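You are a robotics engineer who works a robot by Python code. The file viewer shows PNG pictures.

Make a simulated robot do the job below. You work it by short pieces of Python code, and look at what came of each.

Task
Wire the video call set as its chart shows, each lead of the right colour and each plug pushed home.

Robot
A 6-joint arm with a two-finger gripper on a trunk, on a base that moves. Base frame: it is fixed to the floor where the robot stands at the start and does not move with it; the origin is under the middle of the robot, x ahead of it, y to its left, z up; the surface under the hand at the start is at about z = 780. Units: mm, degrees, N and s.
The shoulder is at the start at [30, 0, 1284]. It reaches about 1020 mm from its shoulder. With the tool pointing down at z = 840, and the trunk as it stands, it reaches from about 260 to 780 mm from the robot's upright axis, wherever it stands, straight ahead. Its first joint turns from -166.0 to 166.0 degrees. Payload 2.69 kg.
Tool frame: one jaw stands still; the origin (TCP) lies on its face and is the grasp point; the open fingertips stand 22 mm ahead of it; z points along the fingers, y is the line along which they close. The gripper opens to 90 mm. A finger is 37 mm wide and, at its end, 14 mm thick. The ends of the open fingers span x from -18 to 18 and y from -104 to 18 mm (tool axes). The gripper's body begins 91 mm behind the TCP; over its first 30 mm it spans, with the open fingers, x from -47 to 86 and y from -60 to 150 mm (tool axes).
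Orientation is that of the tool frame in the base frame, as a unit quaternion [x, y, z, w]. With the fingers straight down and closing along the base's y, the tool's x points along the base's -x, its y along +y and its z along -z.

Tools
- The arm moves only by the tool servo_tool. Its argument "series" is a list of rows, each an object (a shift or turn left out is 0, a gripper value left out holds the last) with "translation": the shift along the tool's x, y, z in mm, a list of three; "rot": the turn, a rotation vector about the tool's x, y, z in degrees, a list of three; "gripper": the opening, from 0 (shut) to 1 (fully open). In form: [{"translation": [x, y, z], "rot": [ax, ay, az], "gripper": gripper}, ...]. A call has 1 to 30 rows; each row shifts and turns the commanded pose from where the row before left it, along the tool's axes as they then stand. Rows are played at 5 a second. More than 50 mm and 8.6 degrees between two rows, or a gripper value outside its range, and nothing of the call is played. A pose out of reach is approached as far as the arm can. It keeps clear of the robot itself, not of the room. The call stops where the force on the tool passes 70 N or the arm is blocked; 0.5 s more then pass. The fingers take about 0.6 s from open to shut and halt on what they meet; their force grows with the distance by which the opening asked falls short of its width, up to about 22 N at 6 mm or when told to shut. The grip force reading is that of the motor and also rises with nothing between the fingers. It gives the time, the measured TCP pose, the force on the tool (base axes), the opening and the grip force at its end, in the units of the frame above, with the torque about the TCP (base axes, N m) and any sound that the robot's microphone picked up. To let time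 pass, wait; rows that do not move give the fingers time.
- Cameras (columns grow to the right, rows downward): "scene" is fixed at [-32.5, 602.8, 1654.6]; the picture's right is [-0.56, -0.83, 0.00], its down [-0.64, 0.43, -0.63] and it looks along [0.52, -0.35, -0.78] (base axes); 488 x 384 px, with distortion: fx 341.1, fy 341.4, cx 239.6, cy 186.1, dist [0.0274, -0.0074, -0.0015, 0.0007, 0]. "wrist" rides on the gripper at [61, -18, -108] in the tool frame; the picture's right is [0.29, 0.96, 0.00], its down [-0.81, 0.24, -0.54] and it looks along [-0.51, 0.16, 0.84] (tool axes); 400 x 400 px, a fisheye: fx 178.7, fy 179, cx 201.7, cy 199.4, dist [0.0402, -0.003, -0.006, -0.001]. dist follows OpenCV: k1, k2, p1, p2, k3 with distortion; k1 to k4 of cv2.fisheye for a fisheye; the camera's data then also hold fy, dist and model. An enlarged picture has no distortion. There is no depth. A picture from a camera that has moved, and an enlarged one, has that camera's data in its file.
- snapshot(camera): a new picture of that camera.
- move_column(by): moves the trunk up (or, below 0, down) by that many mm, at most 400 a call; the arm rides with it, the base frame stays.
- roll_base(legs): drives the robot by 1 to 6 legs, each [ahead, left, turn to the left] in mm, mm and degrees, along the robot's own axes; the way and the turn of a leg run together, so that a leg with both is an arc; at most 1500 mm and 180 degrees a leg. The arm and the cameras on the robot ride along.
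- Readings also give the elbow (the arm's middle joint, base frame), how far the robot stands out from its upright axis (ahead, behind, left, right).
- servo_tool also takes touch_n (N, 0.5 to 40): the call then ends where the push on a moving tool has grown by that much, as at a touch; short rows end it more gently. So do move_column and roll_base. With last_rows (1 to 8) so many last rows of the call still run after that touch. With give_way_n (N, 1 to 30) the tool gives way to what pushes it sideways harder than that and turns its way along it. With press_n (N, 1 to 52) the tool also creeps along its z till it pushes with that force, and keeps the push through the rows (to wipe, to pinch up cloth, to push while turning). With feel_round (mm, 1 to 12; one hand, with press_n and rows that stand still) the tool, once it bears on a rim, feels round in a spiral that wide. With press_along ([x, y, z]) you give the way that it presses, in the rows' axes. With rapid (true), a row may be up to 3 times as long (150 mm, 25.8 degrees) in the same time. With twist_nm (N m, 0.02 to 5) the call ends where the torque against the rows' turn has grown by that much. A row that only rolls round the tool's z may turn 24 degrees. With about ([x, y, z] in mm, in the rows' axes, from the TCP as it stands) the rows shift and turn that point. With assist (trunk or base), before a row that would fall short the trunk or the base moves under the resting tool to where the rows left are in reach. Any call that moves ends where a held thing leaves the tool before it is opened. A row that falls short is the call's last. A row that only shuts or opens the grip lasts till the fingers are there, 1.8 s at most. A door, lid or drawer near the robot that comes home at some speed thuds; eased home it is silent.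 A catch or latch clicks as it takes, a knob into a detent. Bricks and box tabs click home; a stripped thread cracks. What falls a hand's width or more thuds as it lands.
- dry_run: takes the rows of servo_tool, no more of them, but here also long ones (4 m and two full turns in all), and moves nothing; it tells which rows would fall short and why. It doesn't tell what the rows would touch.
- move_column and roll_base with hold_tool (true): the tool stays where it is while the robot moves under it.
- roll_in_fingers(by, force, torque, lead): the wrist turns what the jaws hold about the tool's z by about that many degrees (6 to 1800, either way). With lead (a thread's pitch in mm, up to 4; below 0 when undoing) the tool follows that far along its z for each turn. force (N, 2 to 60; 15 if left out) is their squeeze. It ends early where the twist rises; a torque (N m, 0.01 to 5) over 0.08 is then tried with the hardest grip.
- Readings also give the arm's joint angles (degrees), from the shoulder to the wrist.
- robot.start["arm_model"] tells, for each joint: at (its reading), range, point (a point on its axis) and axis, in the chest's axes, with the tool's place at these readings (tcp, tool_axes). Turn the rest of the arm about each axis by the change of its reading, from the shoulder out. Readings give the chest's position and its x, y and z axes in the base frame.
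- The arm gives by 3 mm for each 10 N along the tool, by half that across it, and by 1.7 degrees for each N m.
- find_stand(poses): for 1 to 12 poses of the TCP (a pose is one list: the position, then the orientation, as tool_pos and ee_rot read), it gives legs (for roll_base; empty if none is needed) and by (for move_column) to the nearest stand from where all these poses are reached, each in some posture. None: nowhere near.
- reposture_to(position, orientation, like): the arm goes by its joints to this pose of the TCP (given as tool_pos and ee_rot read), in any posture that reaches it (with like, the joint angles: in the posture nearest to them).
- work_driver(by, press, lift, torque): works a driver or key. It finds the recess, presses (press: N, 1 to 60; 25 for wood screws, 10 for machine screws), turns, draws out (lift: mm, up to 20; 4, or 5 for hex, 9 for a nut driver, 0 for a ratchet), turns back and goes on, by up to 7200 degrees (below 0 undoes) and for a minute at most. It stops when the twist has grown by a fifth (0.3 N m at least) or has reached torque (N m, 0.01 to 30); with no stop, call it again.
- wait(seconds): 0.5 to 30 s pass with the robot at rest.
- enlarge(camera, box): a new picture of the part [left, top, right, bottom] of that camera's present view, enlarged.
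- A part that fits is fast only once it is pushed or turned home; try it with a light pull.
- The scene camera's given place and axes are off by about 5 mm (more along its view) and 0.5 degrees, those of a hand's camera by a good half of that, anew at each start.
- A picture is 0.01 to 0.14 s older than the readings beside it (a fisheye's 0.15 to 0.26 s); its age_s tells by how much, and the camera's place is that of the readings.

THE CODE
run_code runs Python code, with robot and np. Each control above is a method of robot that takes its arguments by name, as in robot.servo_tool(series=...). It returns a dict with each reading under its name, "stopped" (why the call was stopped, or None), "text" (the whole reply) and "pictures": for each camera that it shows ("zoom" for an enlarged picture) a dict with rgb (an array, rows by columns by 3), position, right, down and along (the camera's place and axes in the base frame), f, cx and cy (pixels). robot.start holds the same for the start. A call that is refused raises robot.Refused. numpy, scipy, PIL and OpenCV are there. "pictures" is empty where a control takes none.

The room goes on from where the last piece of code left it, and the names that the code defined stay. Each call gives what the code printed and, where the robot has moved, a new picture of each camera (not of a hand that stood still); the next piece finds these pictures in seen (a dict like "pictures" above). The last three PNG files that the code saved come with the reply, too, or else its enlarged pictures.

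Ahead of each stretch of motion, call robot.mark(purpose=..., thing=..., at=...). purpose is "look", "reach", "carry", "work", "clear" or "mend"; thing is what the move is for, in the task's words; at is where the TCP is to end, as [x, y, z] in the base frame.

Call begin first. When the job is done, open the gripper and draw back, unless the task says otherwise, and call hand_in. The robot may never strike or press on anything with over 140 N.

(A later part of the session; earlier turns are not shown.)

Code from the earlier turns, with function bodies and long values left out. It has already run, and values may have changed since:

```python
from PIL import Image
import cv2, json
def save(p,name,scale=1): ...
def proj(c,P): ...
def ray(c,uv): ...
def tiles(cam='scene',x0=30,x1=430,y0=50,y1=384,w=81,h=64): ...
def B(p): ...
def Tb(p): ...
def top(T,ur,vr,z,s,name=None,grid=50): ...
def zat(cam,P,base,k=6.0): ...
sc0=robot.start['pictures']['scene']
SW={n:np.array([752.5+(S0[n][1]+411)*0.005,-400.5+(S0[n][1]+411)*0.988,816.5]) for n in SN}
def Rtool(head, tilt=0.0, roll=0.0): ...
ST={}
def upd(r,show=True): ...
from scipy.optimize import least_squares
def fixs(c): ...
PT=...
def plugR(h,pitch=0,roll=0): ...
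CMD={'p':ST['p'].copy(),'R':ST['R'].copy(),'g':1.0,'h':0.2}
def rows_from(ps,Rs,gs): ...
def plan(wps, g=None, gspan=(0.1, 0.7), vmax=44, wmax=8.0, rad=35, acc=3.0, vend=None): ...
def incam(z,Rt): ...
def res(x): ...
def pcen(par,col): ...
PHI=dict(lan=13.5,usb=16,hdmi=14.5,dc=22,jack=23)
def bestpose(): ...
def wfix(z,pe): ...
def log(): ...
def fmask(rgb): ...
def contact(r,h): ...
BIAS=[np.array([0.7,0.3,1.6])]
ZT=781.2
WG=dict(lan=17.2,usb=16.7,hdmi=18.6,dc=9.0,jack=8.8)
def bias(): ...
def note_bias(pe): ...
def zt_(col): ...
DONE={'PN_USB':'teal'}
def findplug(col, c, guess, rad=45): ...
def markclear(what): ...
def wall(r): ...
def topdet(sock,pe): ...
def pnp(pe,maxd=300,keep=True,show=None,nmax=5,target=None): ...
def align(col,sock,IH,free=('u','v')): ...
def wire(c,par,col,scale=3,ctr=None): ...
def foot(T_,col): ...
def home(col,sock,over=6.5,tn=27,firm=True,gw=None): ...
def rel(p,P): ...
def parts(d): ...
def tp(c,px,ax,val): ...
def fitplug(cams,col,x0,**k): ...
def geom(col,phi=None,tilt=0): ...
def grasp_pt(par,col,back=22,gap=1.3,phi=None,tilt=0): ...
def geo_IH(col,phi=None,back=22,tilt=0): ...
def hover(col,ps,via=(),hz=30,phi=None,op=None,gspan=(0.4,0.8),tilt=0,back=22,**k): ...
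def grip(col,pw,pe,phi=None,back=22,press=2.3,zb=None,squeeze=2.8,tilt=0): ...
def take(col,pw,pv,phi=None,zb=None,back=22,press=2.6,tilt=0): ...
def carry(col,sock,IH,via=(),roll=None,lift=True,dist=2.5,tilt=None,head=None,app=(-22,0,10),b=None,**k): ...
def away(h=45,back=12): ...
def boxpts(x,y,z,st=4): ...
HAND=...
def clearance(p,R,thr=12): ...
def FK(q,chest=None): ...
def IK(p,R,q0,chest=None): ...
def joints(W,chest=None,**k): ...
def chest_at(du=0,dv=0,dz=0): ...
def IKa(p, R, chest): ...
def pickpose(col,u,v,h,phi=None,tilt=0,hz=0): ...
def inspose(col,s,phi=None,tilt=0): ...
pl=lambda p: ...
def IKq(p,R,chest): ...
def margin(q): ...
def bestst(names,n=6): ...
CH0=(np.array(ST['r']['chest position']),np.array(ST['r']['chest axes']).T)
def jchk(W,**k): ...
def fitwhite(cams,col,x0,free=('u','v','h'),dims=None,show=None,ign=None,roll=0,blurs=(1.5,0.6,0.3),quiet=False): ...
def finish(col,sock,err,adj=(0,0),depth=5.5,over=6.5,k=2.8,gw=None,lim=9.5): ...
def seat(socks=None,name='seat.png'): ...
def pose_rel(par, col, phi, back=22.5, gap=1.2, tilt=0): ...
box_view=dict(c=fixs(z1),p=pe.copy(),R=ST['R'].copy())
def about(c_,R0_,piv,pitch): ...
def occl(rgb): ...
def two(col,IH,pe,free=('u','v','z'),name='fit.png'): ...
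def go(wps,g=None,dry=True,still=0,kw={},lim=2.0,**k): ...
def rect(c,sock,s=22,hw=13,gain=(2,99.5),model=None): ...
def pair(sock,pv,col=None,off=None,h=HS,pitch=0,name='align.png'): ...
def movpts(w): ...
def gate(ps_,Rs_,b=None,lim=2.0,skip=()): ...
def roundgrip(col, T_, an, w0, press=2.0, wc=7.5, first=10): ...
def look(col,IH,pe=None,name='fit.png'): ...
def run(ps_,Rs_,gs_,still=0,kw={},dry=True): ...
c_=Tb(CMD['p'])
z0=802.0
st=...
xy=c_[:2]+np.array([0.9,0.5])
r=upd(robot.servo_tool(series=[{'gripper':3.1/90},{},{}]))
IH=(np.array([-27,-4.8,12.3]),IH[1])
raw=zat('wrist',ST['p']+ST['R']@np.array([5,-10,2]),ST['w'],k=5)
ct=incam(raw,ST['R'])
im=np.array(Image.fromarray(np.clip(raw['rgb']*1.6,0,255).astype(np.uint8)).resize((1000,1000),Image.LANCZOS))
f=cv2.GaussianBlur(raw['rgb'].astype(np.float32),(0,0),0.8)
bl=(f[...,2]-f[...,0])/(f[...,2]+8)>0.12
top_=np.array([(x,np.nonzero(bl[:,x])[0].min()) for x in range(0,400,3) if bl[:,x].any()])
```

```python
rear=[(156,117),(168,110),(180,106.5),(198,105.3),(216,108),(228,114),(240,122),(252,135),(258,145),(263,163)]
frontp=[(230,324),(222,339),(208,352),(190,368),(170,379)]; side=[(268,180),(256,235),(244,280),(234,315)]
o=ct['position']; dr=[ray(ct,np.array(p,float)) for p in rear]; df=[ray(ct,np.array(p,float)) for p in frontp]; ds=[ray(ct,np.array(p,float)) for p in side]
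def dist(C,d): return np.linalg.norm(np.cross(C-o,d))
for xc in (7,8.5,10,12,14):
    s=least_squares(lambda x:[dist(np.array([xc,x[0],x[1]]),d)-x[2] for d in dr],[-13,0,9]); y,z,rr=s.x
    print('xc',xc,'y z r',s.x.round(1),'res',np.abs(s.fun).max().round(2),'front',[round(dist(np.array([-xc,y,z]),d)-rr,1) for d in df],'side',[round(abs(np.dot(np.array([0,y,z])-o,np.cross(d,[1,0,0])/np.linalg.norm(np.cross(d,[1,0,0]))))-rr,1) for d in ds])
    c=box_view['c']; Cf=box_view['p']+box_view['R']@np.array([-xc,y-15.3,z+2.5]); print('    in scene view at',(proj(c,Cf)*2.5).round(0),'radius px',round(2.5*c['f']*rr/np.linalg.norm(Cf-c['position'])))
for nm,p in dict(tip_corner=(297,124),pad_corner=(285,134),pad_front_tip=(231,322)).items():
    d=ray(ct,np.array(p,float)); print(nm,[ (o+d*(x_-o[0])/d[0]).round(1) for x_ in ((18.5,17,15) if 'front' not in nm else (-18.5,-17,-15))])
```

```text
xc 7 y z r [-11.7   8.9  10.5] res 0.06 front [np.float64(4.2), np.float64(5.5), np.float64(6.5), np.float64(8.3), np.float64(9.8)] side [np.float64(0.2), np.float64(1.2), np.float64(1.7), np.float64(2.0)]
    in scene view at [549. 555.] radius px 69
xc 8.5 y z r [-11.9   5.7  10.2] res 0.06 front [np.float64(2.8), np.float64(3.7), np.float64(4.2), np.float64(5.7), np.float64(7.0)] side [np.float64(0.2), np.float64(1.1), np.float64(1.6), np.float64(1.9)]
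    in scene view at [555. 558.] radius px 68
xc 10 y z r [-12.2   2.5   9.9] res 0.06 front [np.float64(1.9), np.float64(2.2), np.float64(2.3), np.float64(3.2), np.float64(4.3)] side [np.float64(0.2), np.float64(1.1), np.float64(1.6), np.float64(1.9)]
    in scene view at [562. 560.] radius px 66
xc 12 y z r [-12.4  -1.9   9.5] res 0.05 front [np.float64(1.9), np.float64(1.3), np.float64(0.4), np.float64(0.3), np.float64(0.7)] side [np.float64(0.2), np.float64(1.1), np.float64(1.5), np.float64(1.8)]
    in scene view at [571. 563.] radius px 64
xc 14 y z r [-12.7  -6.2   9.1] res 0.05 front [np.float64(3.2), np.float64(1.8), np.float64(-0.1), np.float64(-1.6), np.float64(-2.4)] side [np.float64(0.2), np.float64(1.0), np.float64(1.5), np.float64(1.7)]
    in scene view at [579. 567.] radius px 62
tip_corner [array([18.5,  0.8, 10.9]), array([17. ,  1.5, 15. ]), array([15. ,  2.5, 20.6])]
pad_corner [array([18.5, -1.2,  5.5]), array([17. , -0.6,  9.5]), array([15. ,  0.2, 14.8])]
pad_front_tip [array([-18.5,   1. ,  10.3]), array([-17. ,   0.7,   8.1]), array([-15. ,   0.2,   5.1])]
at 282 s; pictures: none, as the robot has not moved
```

```python
T3=tiles('scene',30,430,60,384); Tf=[fixs(t) for t in T3]
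top(Tf,(240,860),(-480,760),781.2,1.4,'top.png',grid=50)
z1=robot.enlarge(camera='scene',box=[20,180,180,306])['pictures']['zoom']; save(z1,'a.png',2)
z2=robot.enlarge(camera='scene',box=[90,280,222,384])['pictures']['zoom']; save(z2,'b.png',2)
```

```text
at 282 s; pictures: top.png, a.png, b.png
```

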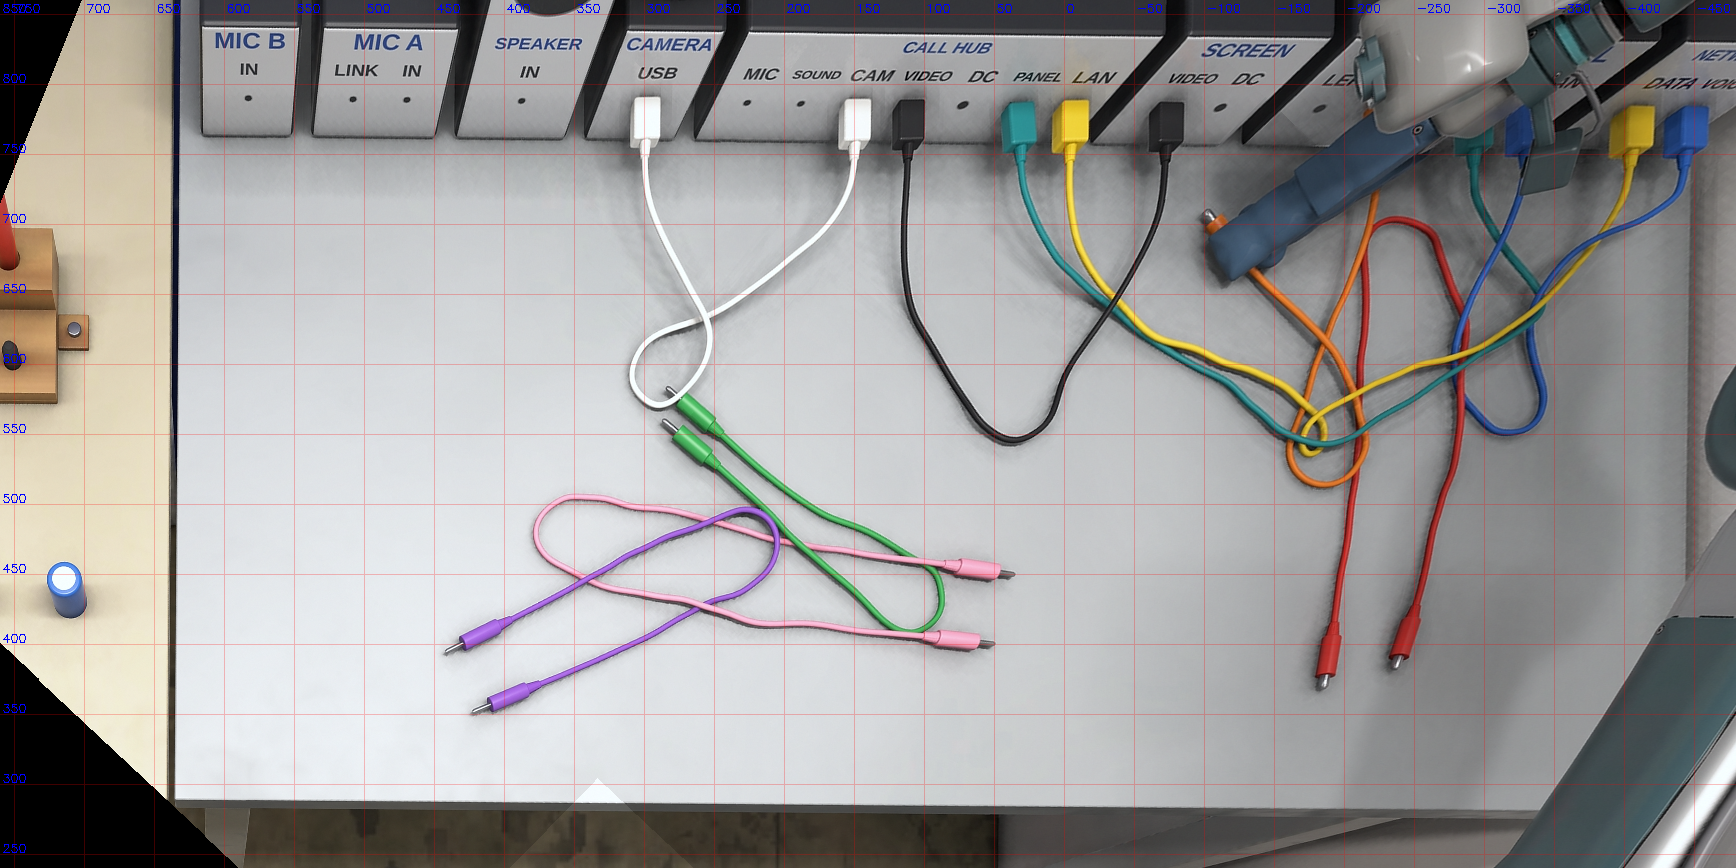

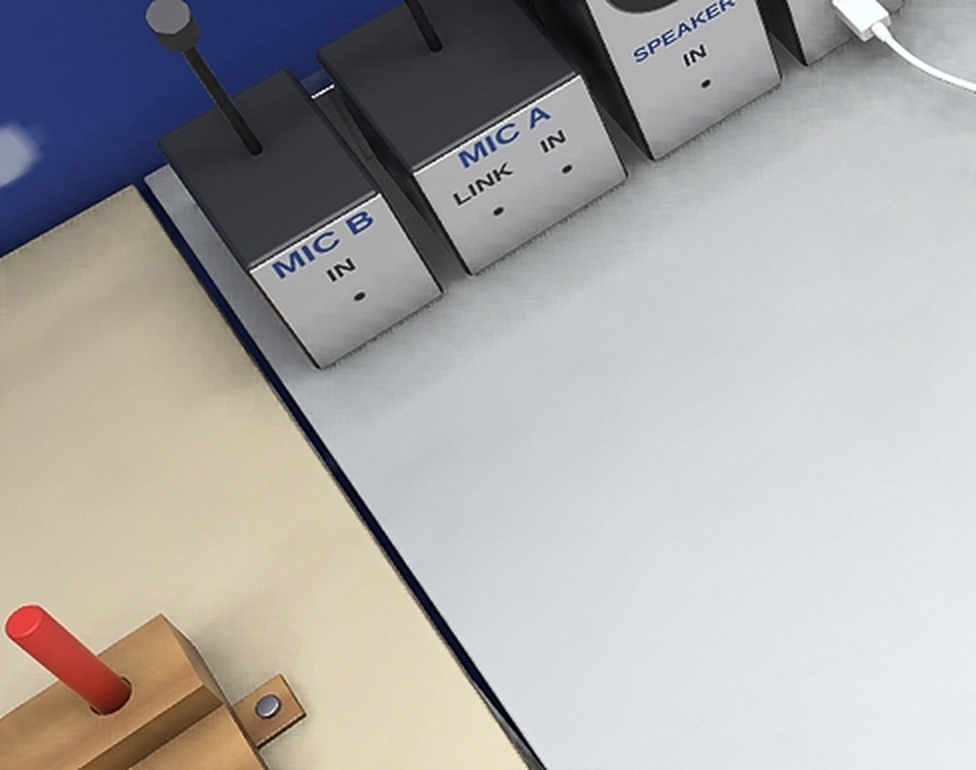

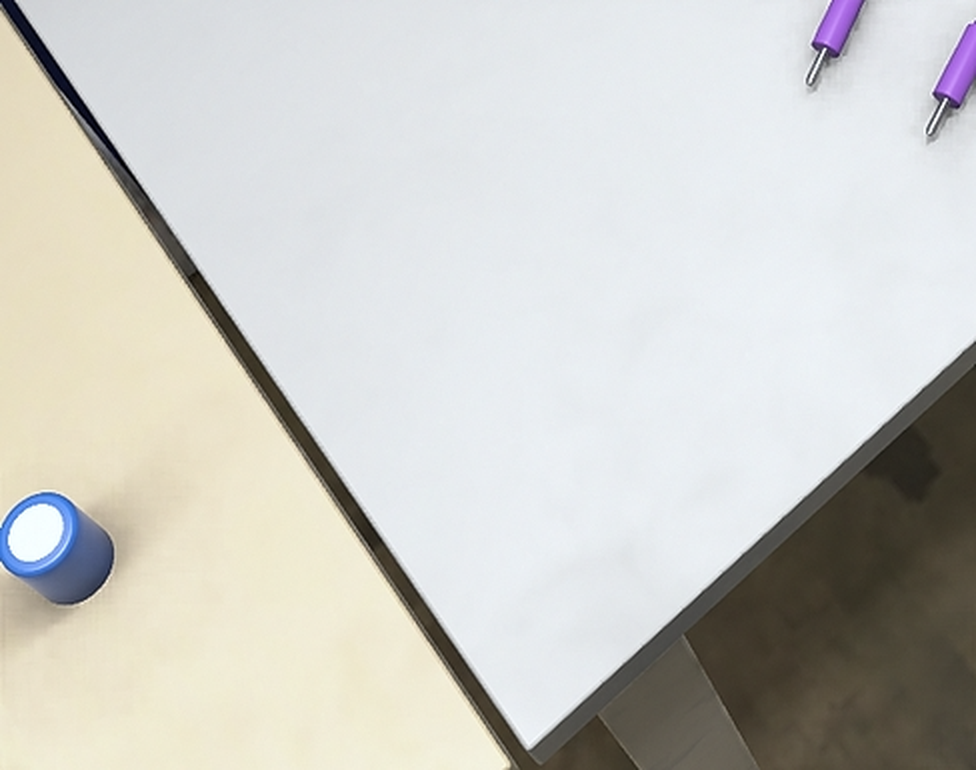

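```python
robot.mark(purpose='mend',thing='second orange plug, grip it anew',at=[float(x) for x in ST['p']])
c_=Tb(CMD['p']); print(c_,bias()); e28=np.array([np.cos(np.radians(28)),np.sin(np.radians(28)),0])
ps_=[B(c_+[0,0,2.5]),B(c_+e28*2+[0,0,5]),B(c_+e28*4+[0,0,5])]; Rs_=[Rtool(28,0,-31),Rtool(28,0,-28.5),Rtool(28,0,-27)]; gate(ps_,Rs_)
r=run(ps_,Rs_,[None,19/90,None],still=2,dry=False); CMD.update(h=28,tilt=0,roll=-27); contact(r,28)
pe=bestpose(); note_bias(pe); pv=pnp(pe,nmax=3,keep=False); print(Tb(pe).round(1),Tb(pv).round(1))
ps=dict(u=698,v=-100,z=zt_('orange'),h=40,pitch=0)
cw=wfix(zat('wrist',pcen(ps,'orange'),ST['w'],k=4),pe); cs=fixs(zat('scene',pcen(ps,'orange'),sc0,k=8))
qs=fitplug([cs],'orange',[ps['u'],ps['v'],ps['z'],ps['h']],show=True,ign=[occl(cs['rgb'])])
qw=fitplug([cw],'orange',[qs['u'],qs['v'],qs['z'],qs['h']],show=True,ign=[fmask(cw['rgb'])])
Image.fromarray(np.hstack([qw['im'],qs['im']])).resize((1350,675),Image.LANCZOS).save('fit.png')
print('in tool',(ST['R'].T@(B([qw['u'],qw['v'],qw['z']])-pe)).round(1))
for h_ in (24,28,32):
    g_=grasp_pt(dict(u=qw['u'],v=qw['v'],h=h_),'orange',gap=0.5,phi=27,back=22); print(h_,g_.round(1),clearance(g_+[0,0,-1],Rtool(h_,0,-27),15))
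```

```text
[ 676.78367961 -115.96949198  806.9292207 ] [2.60039986 1.45620924 2.1292207 ]
t=283.6 tcp(T) [ 677.9 -116.4  808.6] yaw/pitch/roll [27.79 -0.14 27.35] F(T) [-0.1  0.2  0.6] M [0.01 0.04 0.01] w 18.7 gf 0.1 stop None
  F fwd/left/up [ 0.2 -0.1 -0.4] contact fwd 89.5 left -64.9
  bias [2.1 2.  4.1] mean [2.4 1.5 2.6]
  pnp ['S_DC'] shift [-0.57  0.23 -0.35] rot [-0.01  0.02  0.02] cost 0.6
[ 678.2 -116.1  807.8] [ 677.6 -115.8  807.5]
orange {'u': 700.28, 'v': -103.17, 'h': 34.53, 'rms': 0.05}
orange {'u': 701.9, 'v': -104.46, 'h': 38.3, 'rms': 0.03}
in tool [-26.3 -10.1  17.9]
24 [ 681.9 -113.6  800.1] [('fixed', 'table', -1.7), ('body', 'row1', 7.2), ('green', 'row1', 6.3), ('moving', 'table', -1.4)]
28 [ 682.6 -114.9  800.1] [('fixed', 'table', -1.7), ('body', 'row1', 1.3), ('green', 'row1', 3.7), ('moving', 'table', -1.4), ('moving', 'row1', 9.9)]
32 [ 683.3 -116.3  800.1] [('fixed', 'table', -1.7), ('body', 'row1', -3.7), ('green', 'row1', 2.1), ('moving', 'table', -1.4), ('moving', 'row1', 3.9)]
at 284 s; pictures: scene, wrist, fit.png
```

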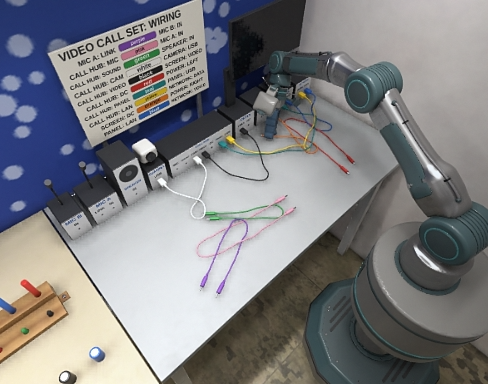

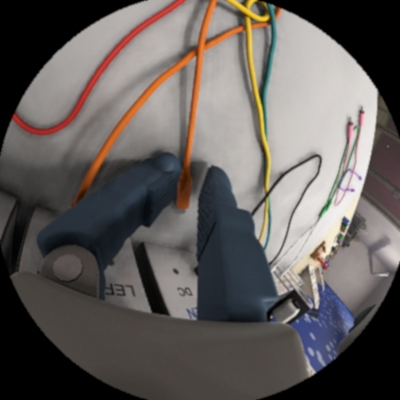

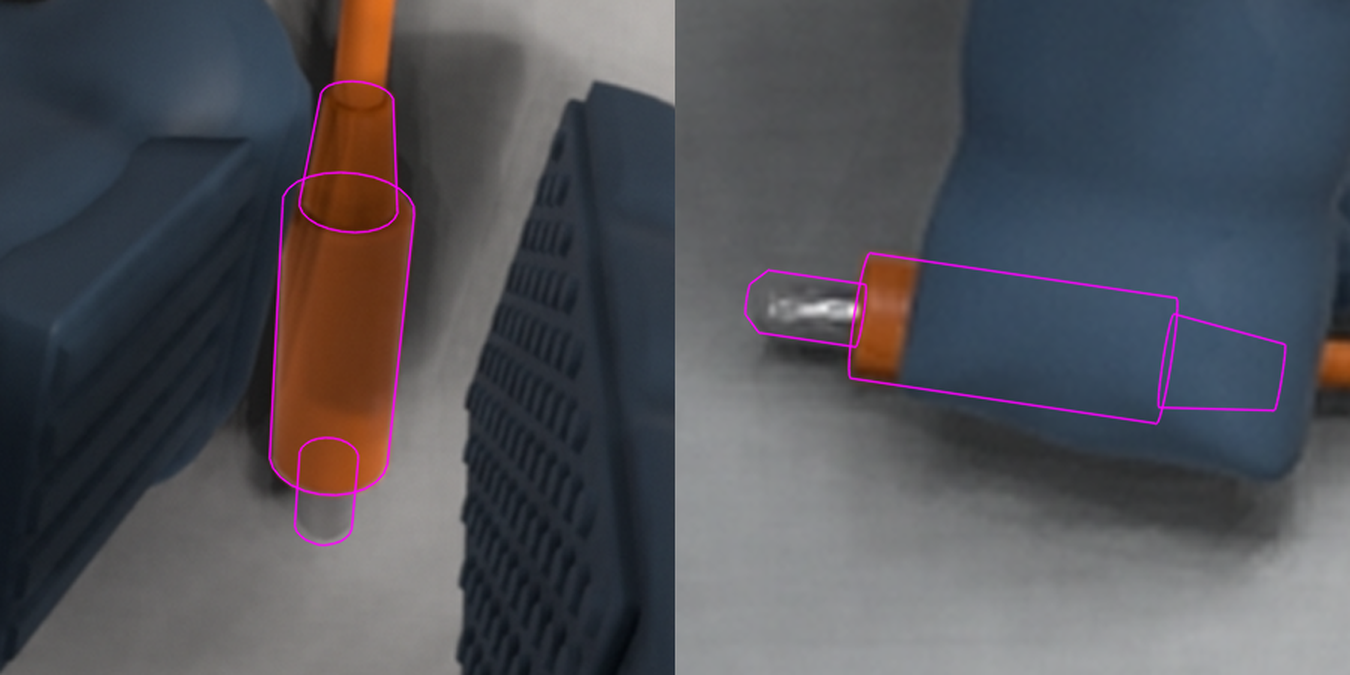

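```python
import inspect
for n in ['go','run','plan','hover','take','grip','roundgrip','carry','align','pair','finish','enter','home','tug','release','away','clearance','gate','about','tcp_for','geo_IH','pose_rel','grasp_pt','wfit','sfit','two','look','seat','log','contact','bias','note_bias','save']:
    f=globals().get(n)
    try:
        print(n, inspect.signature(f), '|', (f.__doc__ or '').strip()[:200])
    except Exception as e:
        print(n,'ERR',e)
print(CMD)
print(ST.keys())
print(DONE.keys())
print(PT)
print(PHI,WG)
s=robot.snapshot(camera='scene'); w=robot.snapshot(camera='wrist')
from PIL import Image
Image.fromarray(s['pictures']['scene']['rgb']).resize((976,768),Image.LANCZOS).save('s.png')
Image.fromarray(w['pictures']['wrist']['rgb']).resize((800,800),Image.LANCZOS).save('w.png')
```

```text
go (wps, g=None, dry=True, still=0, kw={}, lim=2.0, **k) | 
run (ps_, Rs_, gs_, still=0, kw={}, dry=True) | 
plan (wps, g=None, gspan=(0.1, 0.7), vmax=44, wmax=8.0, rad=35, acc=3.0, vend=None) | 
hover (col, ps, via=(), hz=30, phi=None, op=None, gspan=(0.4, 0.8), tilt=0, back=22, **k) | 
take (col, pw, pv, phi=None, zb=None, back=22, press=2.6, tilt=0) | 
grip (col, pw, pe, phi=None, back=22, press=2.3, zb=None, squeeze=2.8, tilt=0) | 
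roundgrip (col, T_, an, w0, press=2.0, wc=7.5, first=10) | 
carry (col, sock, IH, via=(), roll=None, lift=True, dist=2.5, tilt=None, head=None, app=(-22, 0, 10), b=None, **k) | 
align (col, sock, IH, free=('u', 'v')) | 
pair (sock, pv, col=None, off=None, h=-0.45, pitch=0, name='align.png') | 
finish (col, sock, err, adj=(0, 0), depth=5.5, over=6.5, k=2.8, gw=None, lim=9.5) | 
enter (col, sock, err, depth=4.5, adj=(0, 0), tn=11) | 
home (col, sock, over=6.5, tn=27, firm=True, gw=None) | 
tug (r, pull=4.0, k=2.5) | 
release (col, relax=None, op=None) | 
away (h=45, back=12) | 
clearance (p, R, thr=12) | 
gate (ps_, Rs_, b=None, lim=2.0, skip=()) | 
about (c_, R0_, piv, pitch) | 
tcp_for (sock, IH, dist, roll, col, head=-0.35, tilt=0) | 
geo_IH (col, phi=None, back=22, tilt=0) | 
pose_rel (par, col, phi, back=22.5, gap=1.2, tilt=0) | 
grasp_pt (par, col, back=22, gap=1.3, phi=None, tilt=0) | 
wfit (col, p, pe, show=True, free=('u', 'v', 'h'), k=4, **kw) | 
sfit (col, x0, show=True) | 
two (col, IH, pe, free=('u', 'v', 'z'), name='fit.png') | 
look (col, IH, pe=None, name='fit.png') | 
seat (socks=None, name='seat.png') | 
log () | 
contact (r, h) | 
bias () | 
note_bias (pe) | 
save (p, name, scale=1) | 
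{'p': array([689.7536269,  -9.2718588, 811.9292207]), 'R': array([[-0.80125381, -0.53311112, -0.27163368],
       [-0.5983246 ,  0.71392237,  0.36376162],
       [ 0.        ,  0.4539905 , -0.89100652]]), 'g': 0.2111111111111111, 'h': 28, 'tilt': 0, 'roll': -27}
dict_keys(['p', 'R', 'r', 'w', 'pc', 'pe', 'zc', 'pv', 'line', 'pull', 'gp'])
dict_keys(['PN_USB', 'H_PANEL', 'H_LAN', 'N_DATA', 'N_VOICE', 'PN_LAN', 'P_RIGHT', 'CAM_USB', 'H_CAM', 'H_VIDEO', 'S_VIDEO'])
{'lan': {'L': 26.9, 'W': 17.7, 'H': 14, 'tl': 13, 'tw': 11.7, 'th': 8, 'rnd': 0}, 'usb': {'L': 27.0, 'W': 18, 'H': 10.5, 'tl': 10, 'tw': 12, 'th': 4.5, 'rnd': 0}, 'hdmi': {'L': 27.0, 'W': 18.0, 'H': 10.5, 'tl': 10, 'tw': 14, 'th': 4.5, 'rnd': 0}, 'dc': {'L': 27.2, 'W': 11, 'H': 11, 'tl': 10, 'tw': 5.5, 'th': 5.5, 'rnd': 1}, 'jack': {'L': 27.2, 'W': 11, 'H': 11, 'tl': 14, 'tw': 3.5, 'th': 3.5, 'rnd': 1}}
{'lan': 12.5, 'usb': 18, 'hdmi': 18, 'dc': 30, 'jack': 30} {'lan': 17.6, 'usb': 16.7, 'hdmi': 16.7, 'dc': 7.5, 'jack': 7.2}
at 284 s; pictures: s.png, w.png
```

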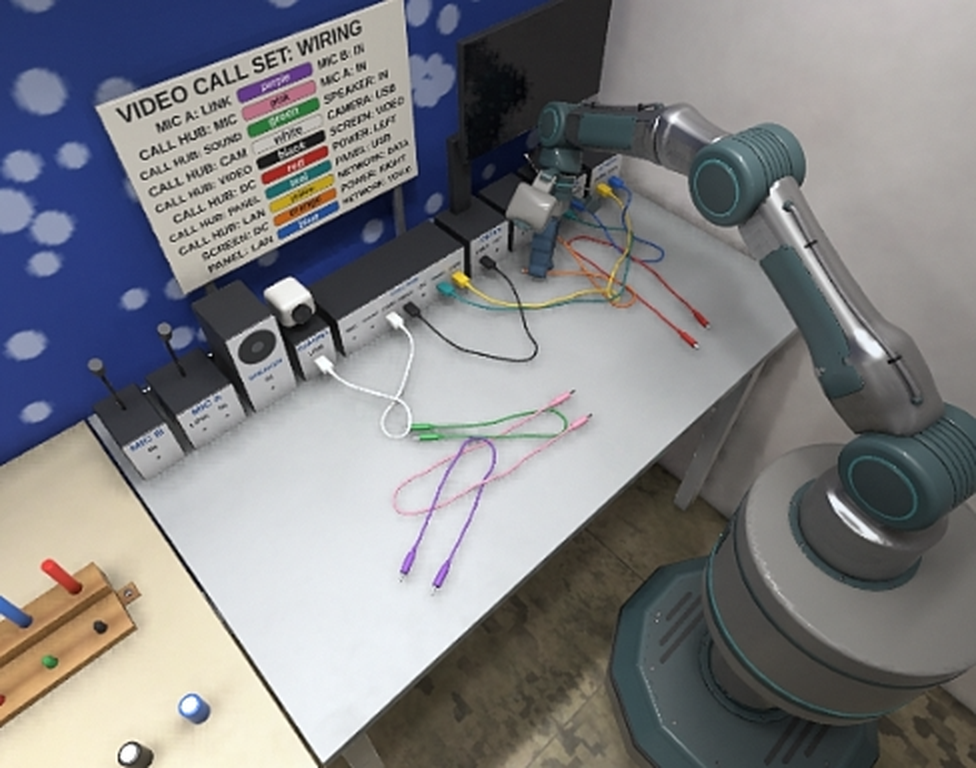

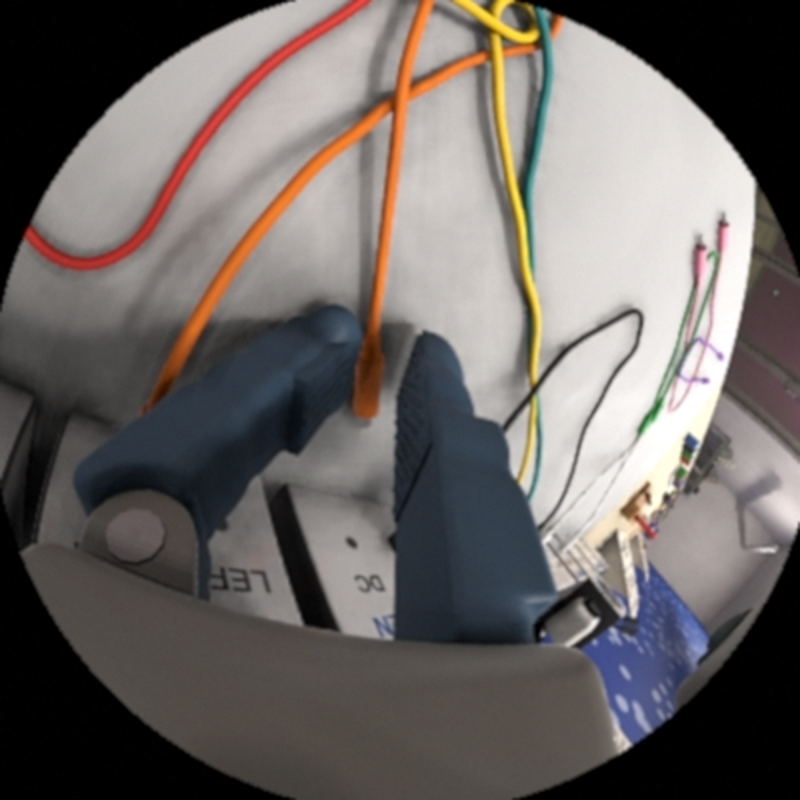

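```python
import dis
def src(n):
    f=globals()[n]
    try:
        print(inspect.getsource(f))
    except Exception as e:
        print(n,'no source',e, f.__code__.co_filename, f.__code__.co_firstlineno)
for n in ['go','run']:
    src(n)
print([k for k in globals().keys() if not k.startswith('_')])
```

```text
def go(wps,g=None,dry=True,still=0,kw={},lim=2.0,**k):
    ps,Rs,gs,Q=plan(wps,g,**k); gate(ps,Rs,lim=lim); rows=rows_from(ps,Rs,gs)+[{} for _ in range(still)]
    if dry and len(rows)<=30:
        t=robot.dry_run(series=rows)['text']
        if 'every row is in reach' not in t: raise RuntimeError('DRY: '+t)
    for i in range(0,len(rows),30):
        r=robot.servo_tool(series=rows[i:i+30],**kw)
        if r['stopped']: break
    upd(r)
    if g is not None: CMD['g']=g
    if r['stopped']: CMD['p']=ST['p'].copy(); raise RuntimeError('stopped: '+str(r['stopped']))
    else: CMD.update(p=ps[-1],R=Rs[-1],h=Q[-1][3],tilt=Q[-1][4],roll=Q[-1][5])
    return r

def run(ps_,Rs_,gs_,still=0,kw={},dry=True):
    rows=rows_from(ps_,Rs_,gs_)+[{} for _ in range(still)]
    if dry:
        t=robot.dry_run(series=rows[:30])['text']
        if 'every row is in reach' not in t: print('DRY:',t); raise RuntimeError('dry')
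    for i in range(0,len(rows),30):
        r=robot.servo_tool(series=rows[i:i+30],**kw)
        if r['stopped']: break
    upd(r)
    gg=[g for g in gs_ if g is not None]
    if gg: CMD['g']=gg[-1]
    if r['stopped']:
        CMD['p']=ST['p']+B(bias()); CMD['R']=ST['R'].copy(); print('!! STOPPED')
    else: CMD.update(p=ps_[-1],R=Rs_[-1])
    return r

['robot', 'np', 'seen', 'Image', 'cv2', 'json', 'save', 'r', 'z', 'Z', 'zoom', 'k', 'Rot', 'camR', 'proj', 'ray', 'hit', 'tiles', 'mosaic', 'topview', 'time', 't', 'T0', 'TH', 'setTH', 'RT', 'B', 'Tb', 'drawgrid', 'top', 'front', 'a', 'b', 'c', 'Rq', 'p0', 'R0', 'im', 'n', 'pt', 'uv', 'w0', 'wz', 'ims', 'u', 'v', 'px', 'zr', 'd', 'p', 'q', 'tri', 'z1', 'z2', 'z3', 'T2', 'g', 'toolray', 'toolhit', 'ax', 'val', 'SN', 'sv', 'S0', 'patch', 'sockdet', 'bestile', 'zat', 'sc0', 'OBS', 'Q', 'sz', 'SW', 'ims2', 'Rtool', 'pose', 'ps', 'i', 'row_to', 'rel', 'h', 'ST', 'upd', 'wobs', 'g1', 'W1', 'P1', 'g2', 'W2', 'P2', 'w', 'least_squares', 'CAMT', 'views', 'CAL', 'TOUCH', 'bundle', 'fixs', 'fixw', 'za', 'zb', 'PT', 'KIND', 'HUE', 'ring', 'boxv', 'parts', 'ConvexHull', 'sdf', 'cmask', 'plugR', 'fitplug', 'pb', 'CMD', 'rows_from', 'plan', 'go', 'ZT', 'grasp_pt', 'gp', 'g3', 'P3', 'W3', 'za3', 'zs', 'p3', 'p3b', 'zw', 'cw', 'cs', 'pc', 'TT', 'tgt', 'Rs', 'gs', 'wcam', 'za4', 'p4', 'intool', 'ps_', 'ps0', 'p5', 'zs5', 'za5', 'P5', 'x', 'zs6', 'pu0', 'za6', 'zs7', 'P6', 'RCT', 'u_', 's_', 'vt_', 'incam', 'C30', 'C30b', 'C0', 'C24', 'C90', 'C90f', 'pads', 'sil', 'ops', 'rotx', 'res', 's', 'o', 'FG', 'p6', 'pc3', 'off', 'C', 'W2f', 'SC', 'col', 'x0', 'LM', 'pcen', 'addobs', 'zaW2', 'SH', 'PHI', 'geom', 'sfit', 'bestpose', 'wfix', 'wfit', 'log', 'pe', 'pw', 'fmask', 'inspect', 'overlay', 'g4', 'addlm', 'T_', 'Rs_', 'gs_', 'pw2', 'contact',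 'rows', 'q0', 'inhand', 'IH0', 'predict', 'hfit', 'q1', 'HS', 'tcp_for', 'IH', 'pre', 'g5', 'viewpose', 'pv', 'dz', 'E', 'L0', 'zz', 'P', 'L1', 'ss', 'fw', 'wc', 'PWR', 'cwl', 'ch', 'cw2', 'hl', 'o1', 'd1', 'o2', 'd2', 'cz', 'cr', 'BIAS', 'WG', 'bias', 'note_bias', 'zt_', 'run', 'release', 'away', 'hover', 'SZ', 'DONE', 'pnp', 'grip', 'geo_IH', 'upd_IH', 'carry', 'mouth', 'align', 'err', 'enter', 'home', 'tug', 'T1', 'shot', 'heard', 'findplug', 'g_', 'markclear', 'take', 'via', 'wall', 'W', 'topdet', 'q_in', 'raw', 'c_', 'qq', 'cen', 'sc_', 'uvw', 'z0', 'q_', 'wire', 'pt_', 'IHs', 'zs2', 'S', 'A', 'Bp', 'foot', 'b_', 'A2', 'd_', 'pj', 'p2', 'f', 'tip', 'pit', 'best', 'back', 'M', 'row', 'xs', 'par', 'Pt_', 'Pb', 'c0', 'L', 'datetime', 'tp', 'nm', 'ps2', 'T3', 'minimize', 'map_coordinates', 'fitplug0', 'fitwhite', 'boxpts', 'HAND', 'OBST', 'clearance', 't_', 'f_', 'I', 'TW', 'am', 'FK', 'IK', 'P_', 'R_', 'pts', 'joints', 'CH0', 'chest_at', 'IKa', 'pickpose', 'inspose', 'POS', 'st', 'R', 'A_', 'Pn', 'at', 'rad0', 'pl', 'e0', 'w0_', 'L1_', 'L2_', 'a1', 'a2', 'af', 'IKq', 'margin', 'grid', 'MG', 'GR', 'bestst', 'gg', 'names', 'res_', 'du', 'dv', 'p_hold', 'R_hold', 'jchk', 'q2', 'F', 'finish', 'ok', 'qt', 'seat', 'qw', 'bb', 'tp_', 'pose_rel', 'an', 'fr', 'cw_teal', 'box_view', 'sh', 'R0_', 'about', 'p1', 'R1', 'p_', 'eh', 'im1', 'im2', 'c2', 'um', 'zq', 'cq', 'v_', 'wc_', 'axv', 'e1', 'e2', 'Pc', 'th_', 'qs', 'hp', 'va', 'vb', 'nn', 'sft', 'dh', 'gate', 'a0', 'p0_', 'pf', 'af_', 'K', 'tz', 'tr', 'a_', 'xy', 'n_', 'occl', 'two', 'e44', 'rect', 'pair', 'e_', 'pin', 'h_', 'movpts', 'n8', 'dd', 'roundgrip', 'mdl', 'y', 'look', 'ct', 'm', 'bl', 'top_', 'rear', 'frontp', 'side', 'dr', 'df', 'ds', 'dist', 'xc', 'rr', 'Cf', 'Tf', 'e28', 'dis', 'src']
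at 284 s; pictures: none, as the robot has not moved
```

```python
print({k:round(float(v),1) for k,v in qw.items() if k in('u','v','z','h')},{k:round(float(v),1) for k,v in qs.items() if k in('u','v','z','h')})
print(BIAS[-4:])
def tcp_round(sh,h,phi,back=22,gap=0.0):
    a=np.radians(h); e=np.array([np.cos(a),np.sin(a),0]); nn=np.array([-np.sin(a),np.cos(a),0]); f=np.radians(phi)
    left=21.5*np.sin(f)-5.5/np.tan(np.radians(45-phi/2))
    return np.array([sh[0],sh[1],ZT+21.5*np.cos(f)])-e*back-nn*(left-gap)
for phi in (27,28.5,30):
    for h in (16,18,20,22,24):
        T_=tcp_round((701.5,-104),h,phi)
        print(phi,h,T_.round(1),[c for c in clearance(T_,Rtool(h,0,-phi),12) if c[1]!='table'])
# station
def tcp_station(sh,h,phi,zp,back=22):
    R=Rtool(h,0,-phi); return np.array(sh)-Tb(R@np.array([-back,-5.5,zp]))
for vv in (-23,-130):
  for phi in (17,27):
    T_=tcp_station((780,vv,875.5),0,phi,9.5); print('station',vv,phi,T_.round(1),clearance(T_,Rtool(0,0,-phi),14), IKq(B(T_),Rtool(0,0,-phi),CH0).round(0))
print({k:v.shape for k,v in HAND.items()})
for k,v in HAND.items(): print(k,v.min(0).round(0),v.max(0).round(0))
print({k:v.round(1) for k,v in SW.items()})
```

```text
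{'u': 701.9, 'v': -104.5, 'z': 787.4, 'h': 38.3} {'u': 700.3, 'v': -103.2, 'z': 787.4, 'h': 34.5}
[array([ 2.27596552, -0.18422941,  1.3136634 ]), array([1.55103931, 1.29436862, 0.91472358]), array([3.46860191, 2.74107943, 3.90232551]), array([2.11884936, 1.99846092, 4.08056848])]
27 16 [ 680.6 -110.8  800.4] []
27 18 [ 680.8 -111.5  800.4] [('green', 'row1', 11.3)]
27 20 [ 681.1 -112.3  800.4] [('green', 'row1', 9.8)]
27 22 [ 681.4 -113.   800.4] [('body', 'row1', 10.9), ('green', 'row1', 8.3)]
27 24 [ 681.7 -113.7  800.4] [('body', 'row1', 7.7), ('green', 'row1', 6.9)]
28.5 16 [ 680.6 -111.   800.1] []
28.5 18 [ 680.9 -111.8  800.1] [('green', 'row1', 10.3)]
28.5 20 [ 681.2 -112.5  800.1] [('green', 'row1', 8.6)]
28.5 22 [ 681.5 -113.2  800.1] [('body', 'row1', 9.6), ('green', 'row1', 7.0)]
28.5 24 [ 681.8 -113.9  800.1] [('body', 'row1', 6.2), ('green', 'row1', 5.4)]
30 16 [ 680.7 -111.2  799.8] [('green', 'row1', 11.3)]
30 18 [ 681.  -112.   799.8] [('green', 'row1', 9.5)]
30 20 [ 681.2 -112.7  799.8] [('body', 'row1', 11.7), ('green', 'row1', 7.8)]
30 22 [ 681.6 -113.4  799.8] [('body', 'row1', 8.1), ('green', 'row1', 6.1)]
30 24 [ 681.9 -114.1  799.8] [('body', 'row1', 4.6), ('green', 'row1', 4.4)]
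station -23 17 [758.  -20.5 886.2] [('fixed', 'row1', 4.6), ('fixed', 'row2', -4.8), ('green', 'monitor', 5.0), ('wrist', 'monitor', 5.1), ('moving', 'row1', 0.3), ('moving', 'row2', 7.6)] [ 1. 56. 42. 17. 82. -4.]
station -23 27 [758.  -22.4 886.5] [('fixed', 'row1', 5.6), ('fixed', 'row2', -3.1), ('green', 'monitor', 5.0), ('wrist', 'monitor', 5.1), ('moving', 'row1', -2.9), ('moving', 'row2', 7.3)] [ 5. 57. 43. 27. 83. -8.]
station -130 17 [ 758.  -127.5  886.2] [('fixed', 'row1', -4.8), ('green', 'monitor', 5.0), ('wrist', 'monitor', 5.1), ('moving', 'row1', 0.3)] [ 10.  59.  36.  17.  87. -11.]
station -130 27 [ 758.  -129.4  886.5] [('fixed', 'row1', -3.1), ('green', 'monitor', 5.0), ('wrist', 'monitor', 5.1), ('moving', 'row1', -2.9)] [ 13.  62.  33.  26.  91. -13.]
{'fixed': (802, 3), 'body': (976, 3), 'green': (350, 3), 'white': (1474, 3), 'wrist': (900, 3), 'cam': (600, 3), 'neck': (288, 3), 'moving': (910, 3)}
fixed [-18.   0. -91.] [18. 18. 22.]
body [ -25.  -60. -125.] [ 20.  25. -91.]
green [ -47.  -18. -128.] [-20.  15. -91.]
white [ -30.   85. -160.] [ 30. 150. -95.]
wrist [ -47.  -47. -285.] [  47.   47. -191.]
cam [  45.  -40. -130.] [ 86.   5. -91.]
neck [ -38.  -38. -200.] [  38.   38. -130.]
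moving [-18. -62. -91.] [18. -8.  9.]
{'MICB_IN': array([761. , 583.9, 816. ]), 'MICA_LINK': array([760.3, 512.2, 816. ]), 'MICA_IN': array([760. , 475.1, 816. ]), 'SPK_IN': array([759.2, 396.3, 816. ]), 'CAM_USB': array([758.4, 311.1, 816. ]), 'H_MIC': array([757.7, 242. , 816. ]), 'H_SOUND': array([757.3, 205. , 816. ]), 'H_CAM': array([757. , 167.8, 816. ]), 'H_VIDEO': array([756.6, 130.8, 816. ]), 'H_DC': array([756.3,  93.8, 816. ]), 'H_PANEL': array([755.9,  56.7, 816. ]), 'H_LAN': array([755.5,  19.9, 816. ]), 'S_VIDEO': array([754.9, -45.8, 816. ]), 'S_DC': array([754.5, -82.7, 816. ]), 'P_LEFT': array([ 753.9, -150.8,  816. ]), 'P_RIGHT': array([ 753.5, -187.7,  816. ]), 'PN_USB': array([ 752.8, -255.7,  816. ]), 'PN_LAN': array([ 752.5, -292.7,  816. ]), 'N_DATA': array([ 751.8, -365.5,  816. ]), 'N_VOICE': array([ 751.4, -402.6,  816. ])}
at 284 s; pictures: none, as the robot has not moved
```

```python
def wboth(phi):
    f=np.radians(phi); return (20.5*np.cos(f)-9.7)/np.sin(f)-9.7
def stage(T_,an,w0,ws,press=1.8,first=None,slide=0.5):
    # T_: commanded TCP at which the fixed tip touches the table
    phi=-an[2]; zc=lambda w: max(0,(w-wboth(phi))*np.sin(np.radians(phi)))
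    W=([(T_+[0,0,zc(w0)+first],*an)] if first else [])+[(T_+[0,0,zc(w0)+0.4],*an)]
    ps_,Rs_,gs_,Q=plan(W,vmax=13,acc=2,rad=6)
    for i,w in enumerate(ws):
        pr=press if i==len(ws)-1 else slide
        ps_+=[B(T_+[0,0,zc(w)-pr])]; gs_+=[w/90]
    Rs_+=[Rs_[-1]]*(len(ps_)-len(Rs_)); return ps_,Rs_,gs_
bb=np.array([2.1,2.0,4.1]); gp=tcp_round((701.5,-104),24,27); ST['gp']=gp
robot.mark(purpose='mend',thing='orange plug 2: grip it again',at=[float(x) for x in B(gp)])
ps_,Rs_,gs_=stage(gp+bb,(24,0,-27),18.7,[15.8,12.75,9.7])
gate(ps_,Rs_,b=bb,lim=3)
r=run(ps_,Rs_,gs_,still=2); CMD.update(h=24,tilt=0,roll=-27); contact(r,24)
pe=bestpose(); log()
IHw=(np.array([-22,-5.5,12.5]),Rtool(0,0,-27).T@plugR(0))
look('orange',IHw,pe)
```

```text
t=285.0 tcp(T) [ 680.8 -114.6  801.7] yaw/pitch/roll [23.97 -0.19 27.32] F(T) [0.5 0.6 7.2] M [ 0.05 -0.01  0.09] w 7.9 gf 0.1 stop None
  F fwd/left/up [0.3 1.2 6.2] contact fwd 3.5 left 2.8
  cmd [ 683.8 -111.7  802.9] read [ 680.8 -114.6  801.7] cam [ 683.4 -113.3  800.8]
  model {'u': 701.9, 'v': -104.2, 'z': 787.7, 'h': 24.0, 'pitch': -0.2, 'roll': 0.3}
at 285 s; pictures: scene, wrist, fit.png
```

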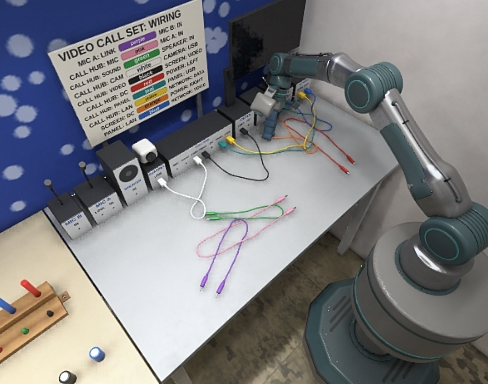

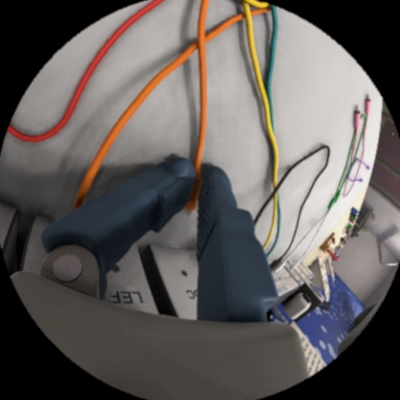

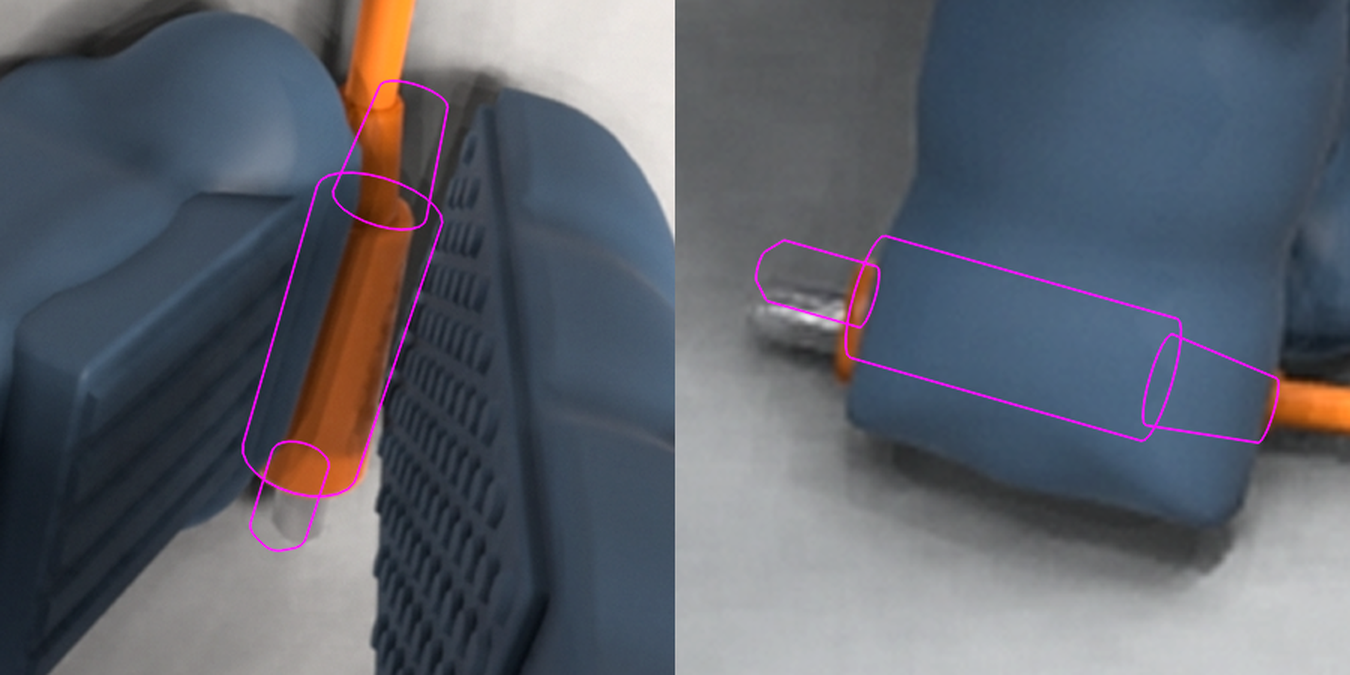

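```python
r=upd(robot.servo_tool(series=[{'gripper':4.8/90},{},{}])); CMD['g']=4.8/90; contact(r,24)
pe=bestpose(); log(); look('orange',IHw,pe)
```

```text
t=286.2 tcp(T) [ 682.2 -115.6  802.5] yaw/pitch/roll [ 2.398e+01 -2.000e-02  2.676e+01] F(T) [ 1.9 -1.1  7. ] M [-0.04 -0.03 -0.01] w 1.5 gf 0.2 stop None
  F fwd/left/up [ 0.  -0.2  5.7] contact fwd 3.0 left -7.7
  cmd [ 683.8 -111.7  802.9] read [ 682.2 -115.6  802.5] cam [ 683.7 -114.3  800.4]
  model {'u': 702.8, 'v': -105.4, 'z': 787.8, 'h': 24.0, 'pitch': -0.0, 'roll': -0.2}
at 286 s; pictures: scene, wrist, fit.png
```

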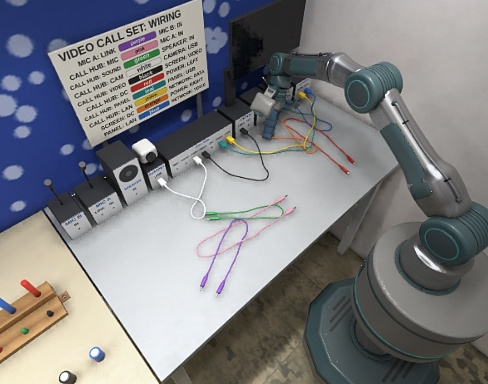

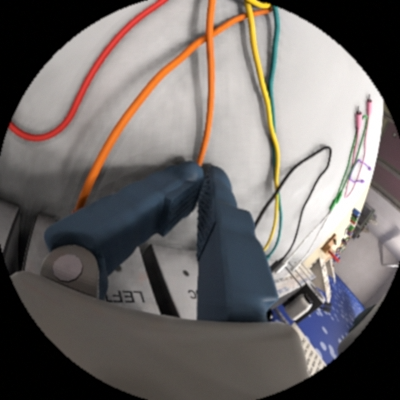

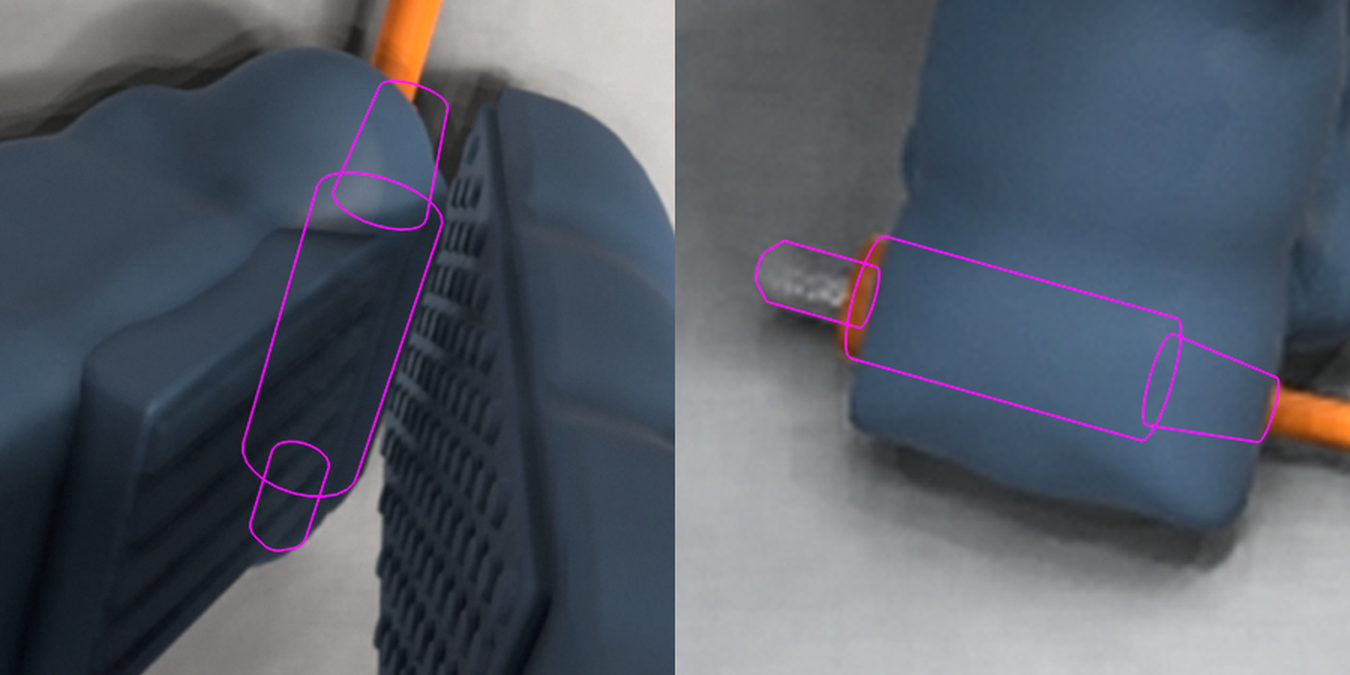

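```python
am=robot.start['arm_model']
for j in am['joints']: print(j)
print({k:v for k,v in am.items() if k!='joints'})
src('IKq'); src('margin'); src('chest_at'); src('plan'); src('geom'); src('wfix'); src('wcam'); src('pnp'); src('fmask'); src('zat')
print(r['text'])
```

```text
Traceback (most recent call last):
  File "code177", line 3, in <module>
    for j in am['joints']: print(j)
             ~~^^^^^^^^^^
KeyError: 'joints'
at 286 s; pictures: none, as the robot has not moved
```

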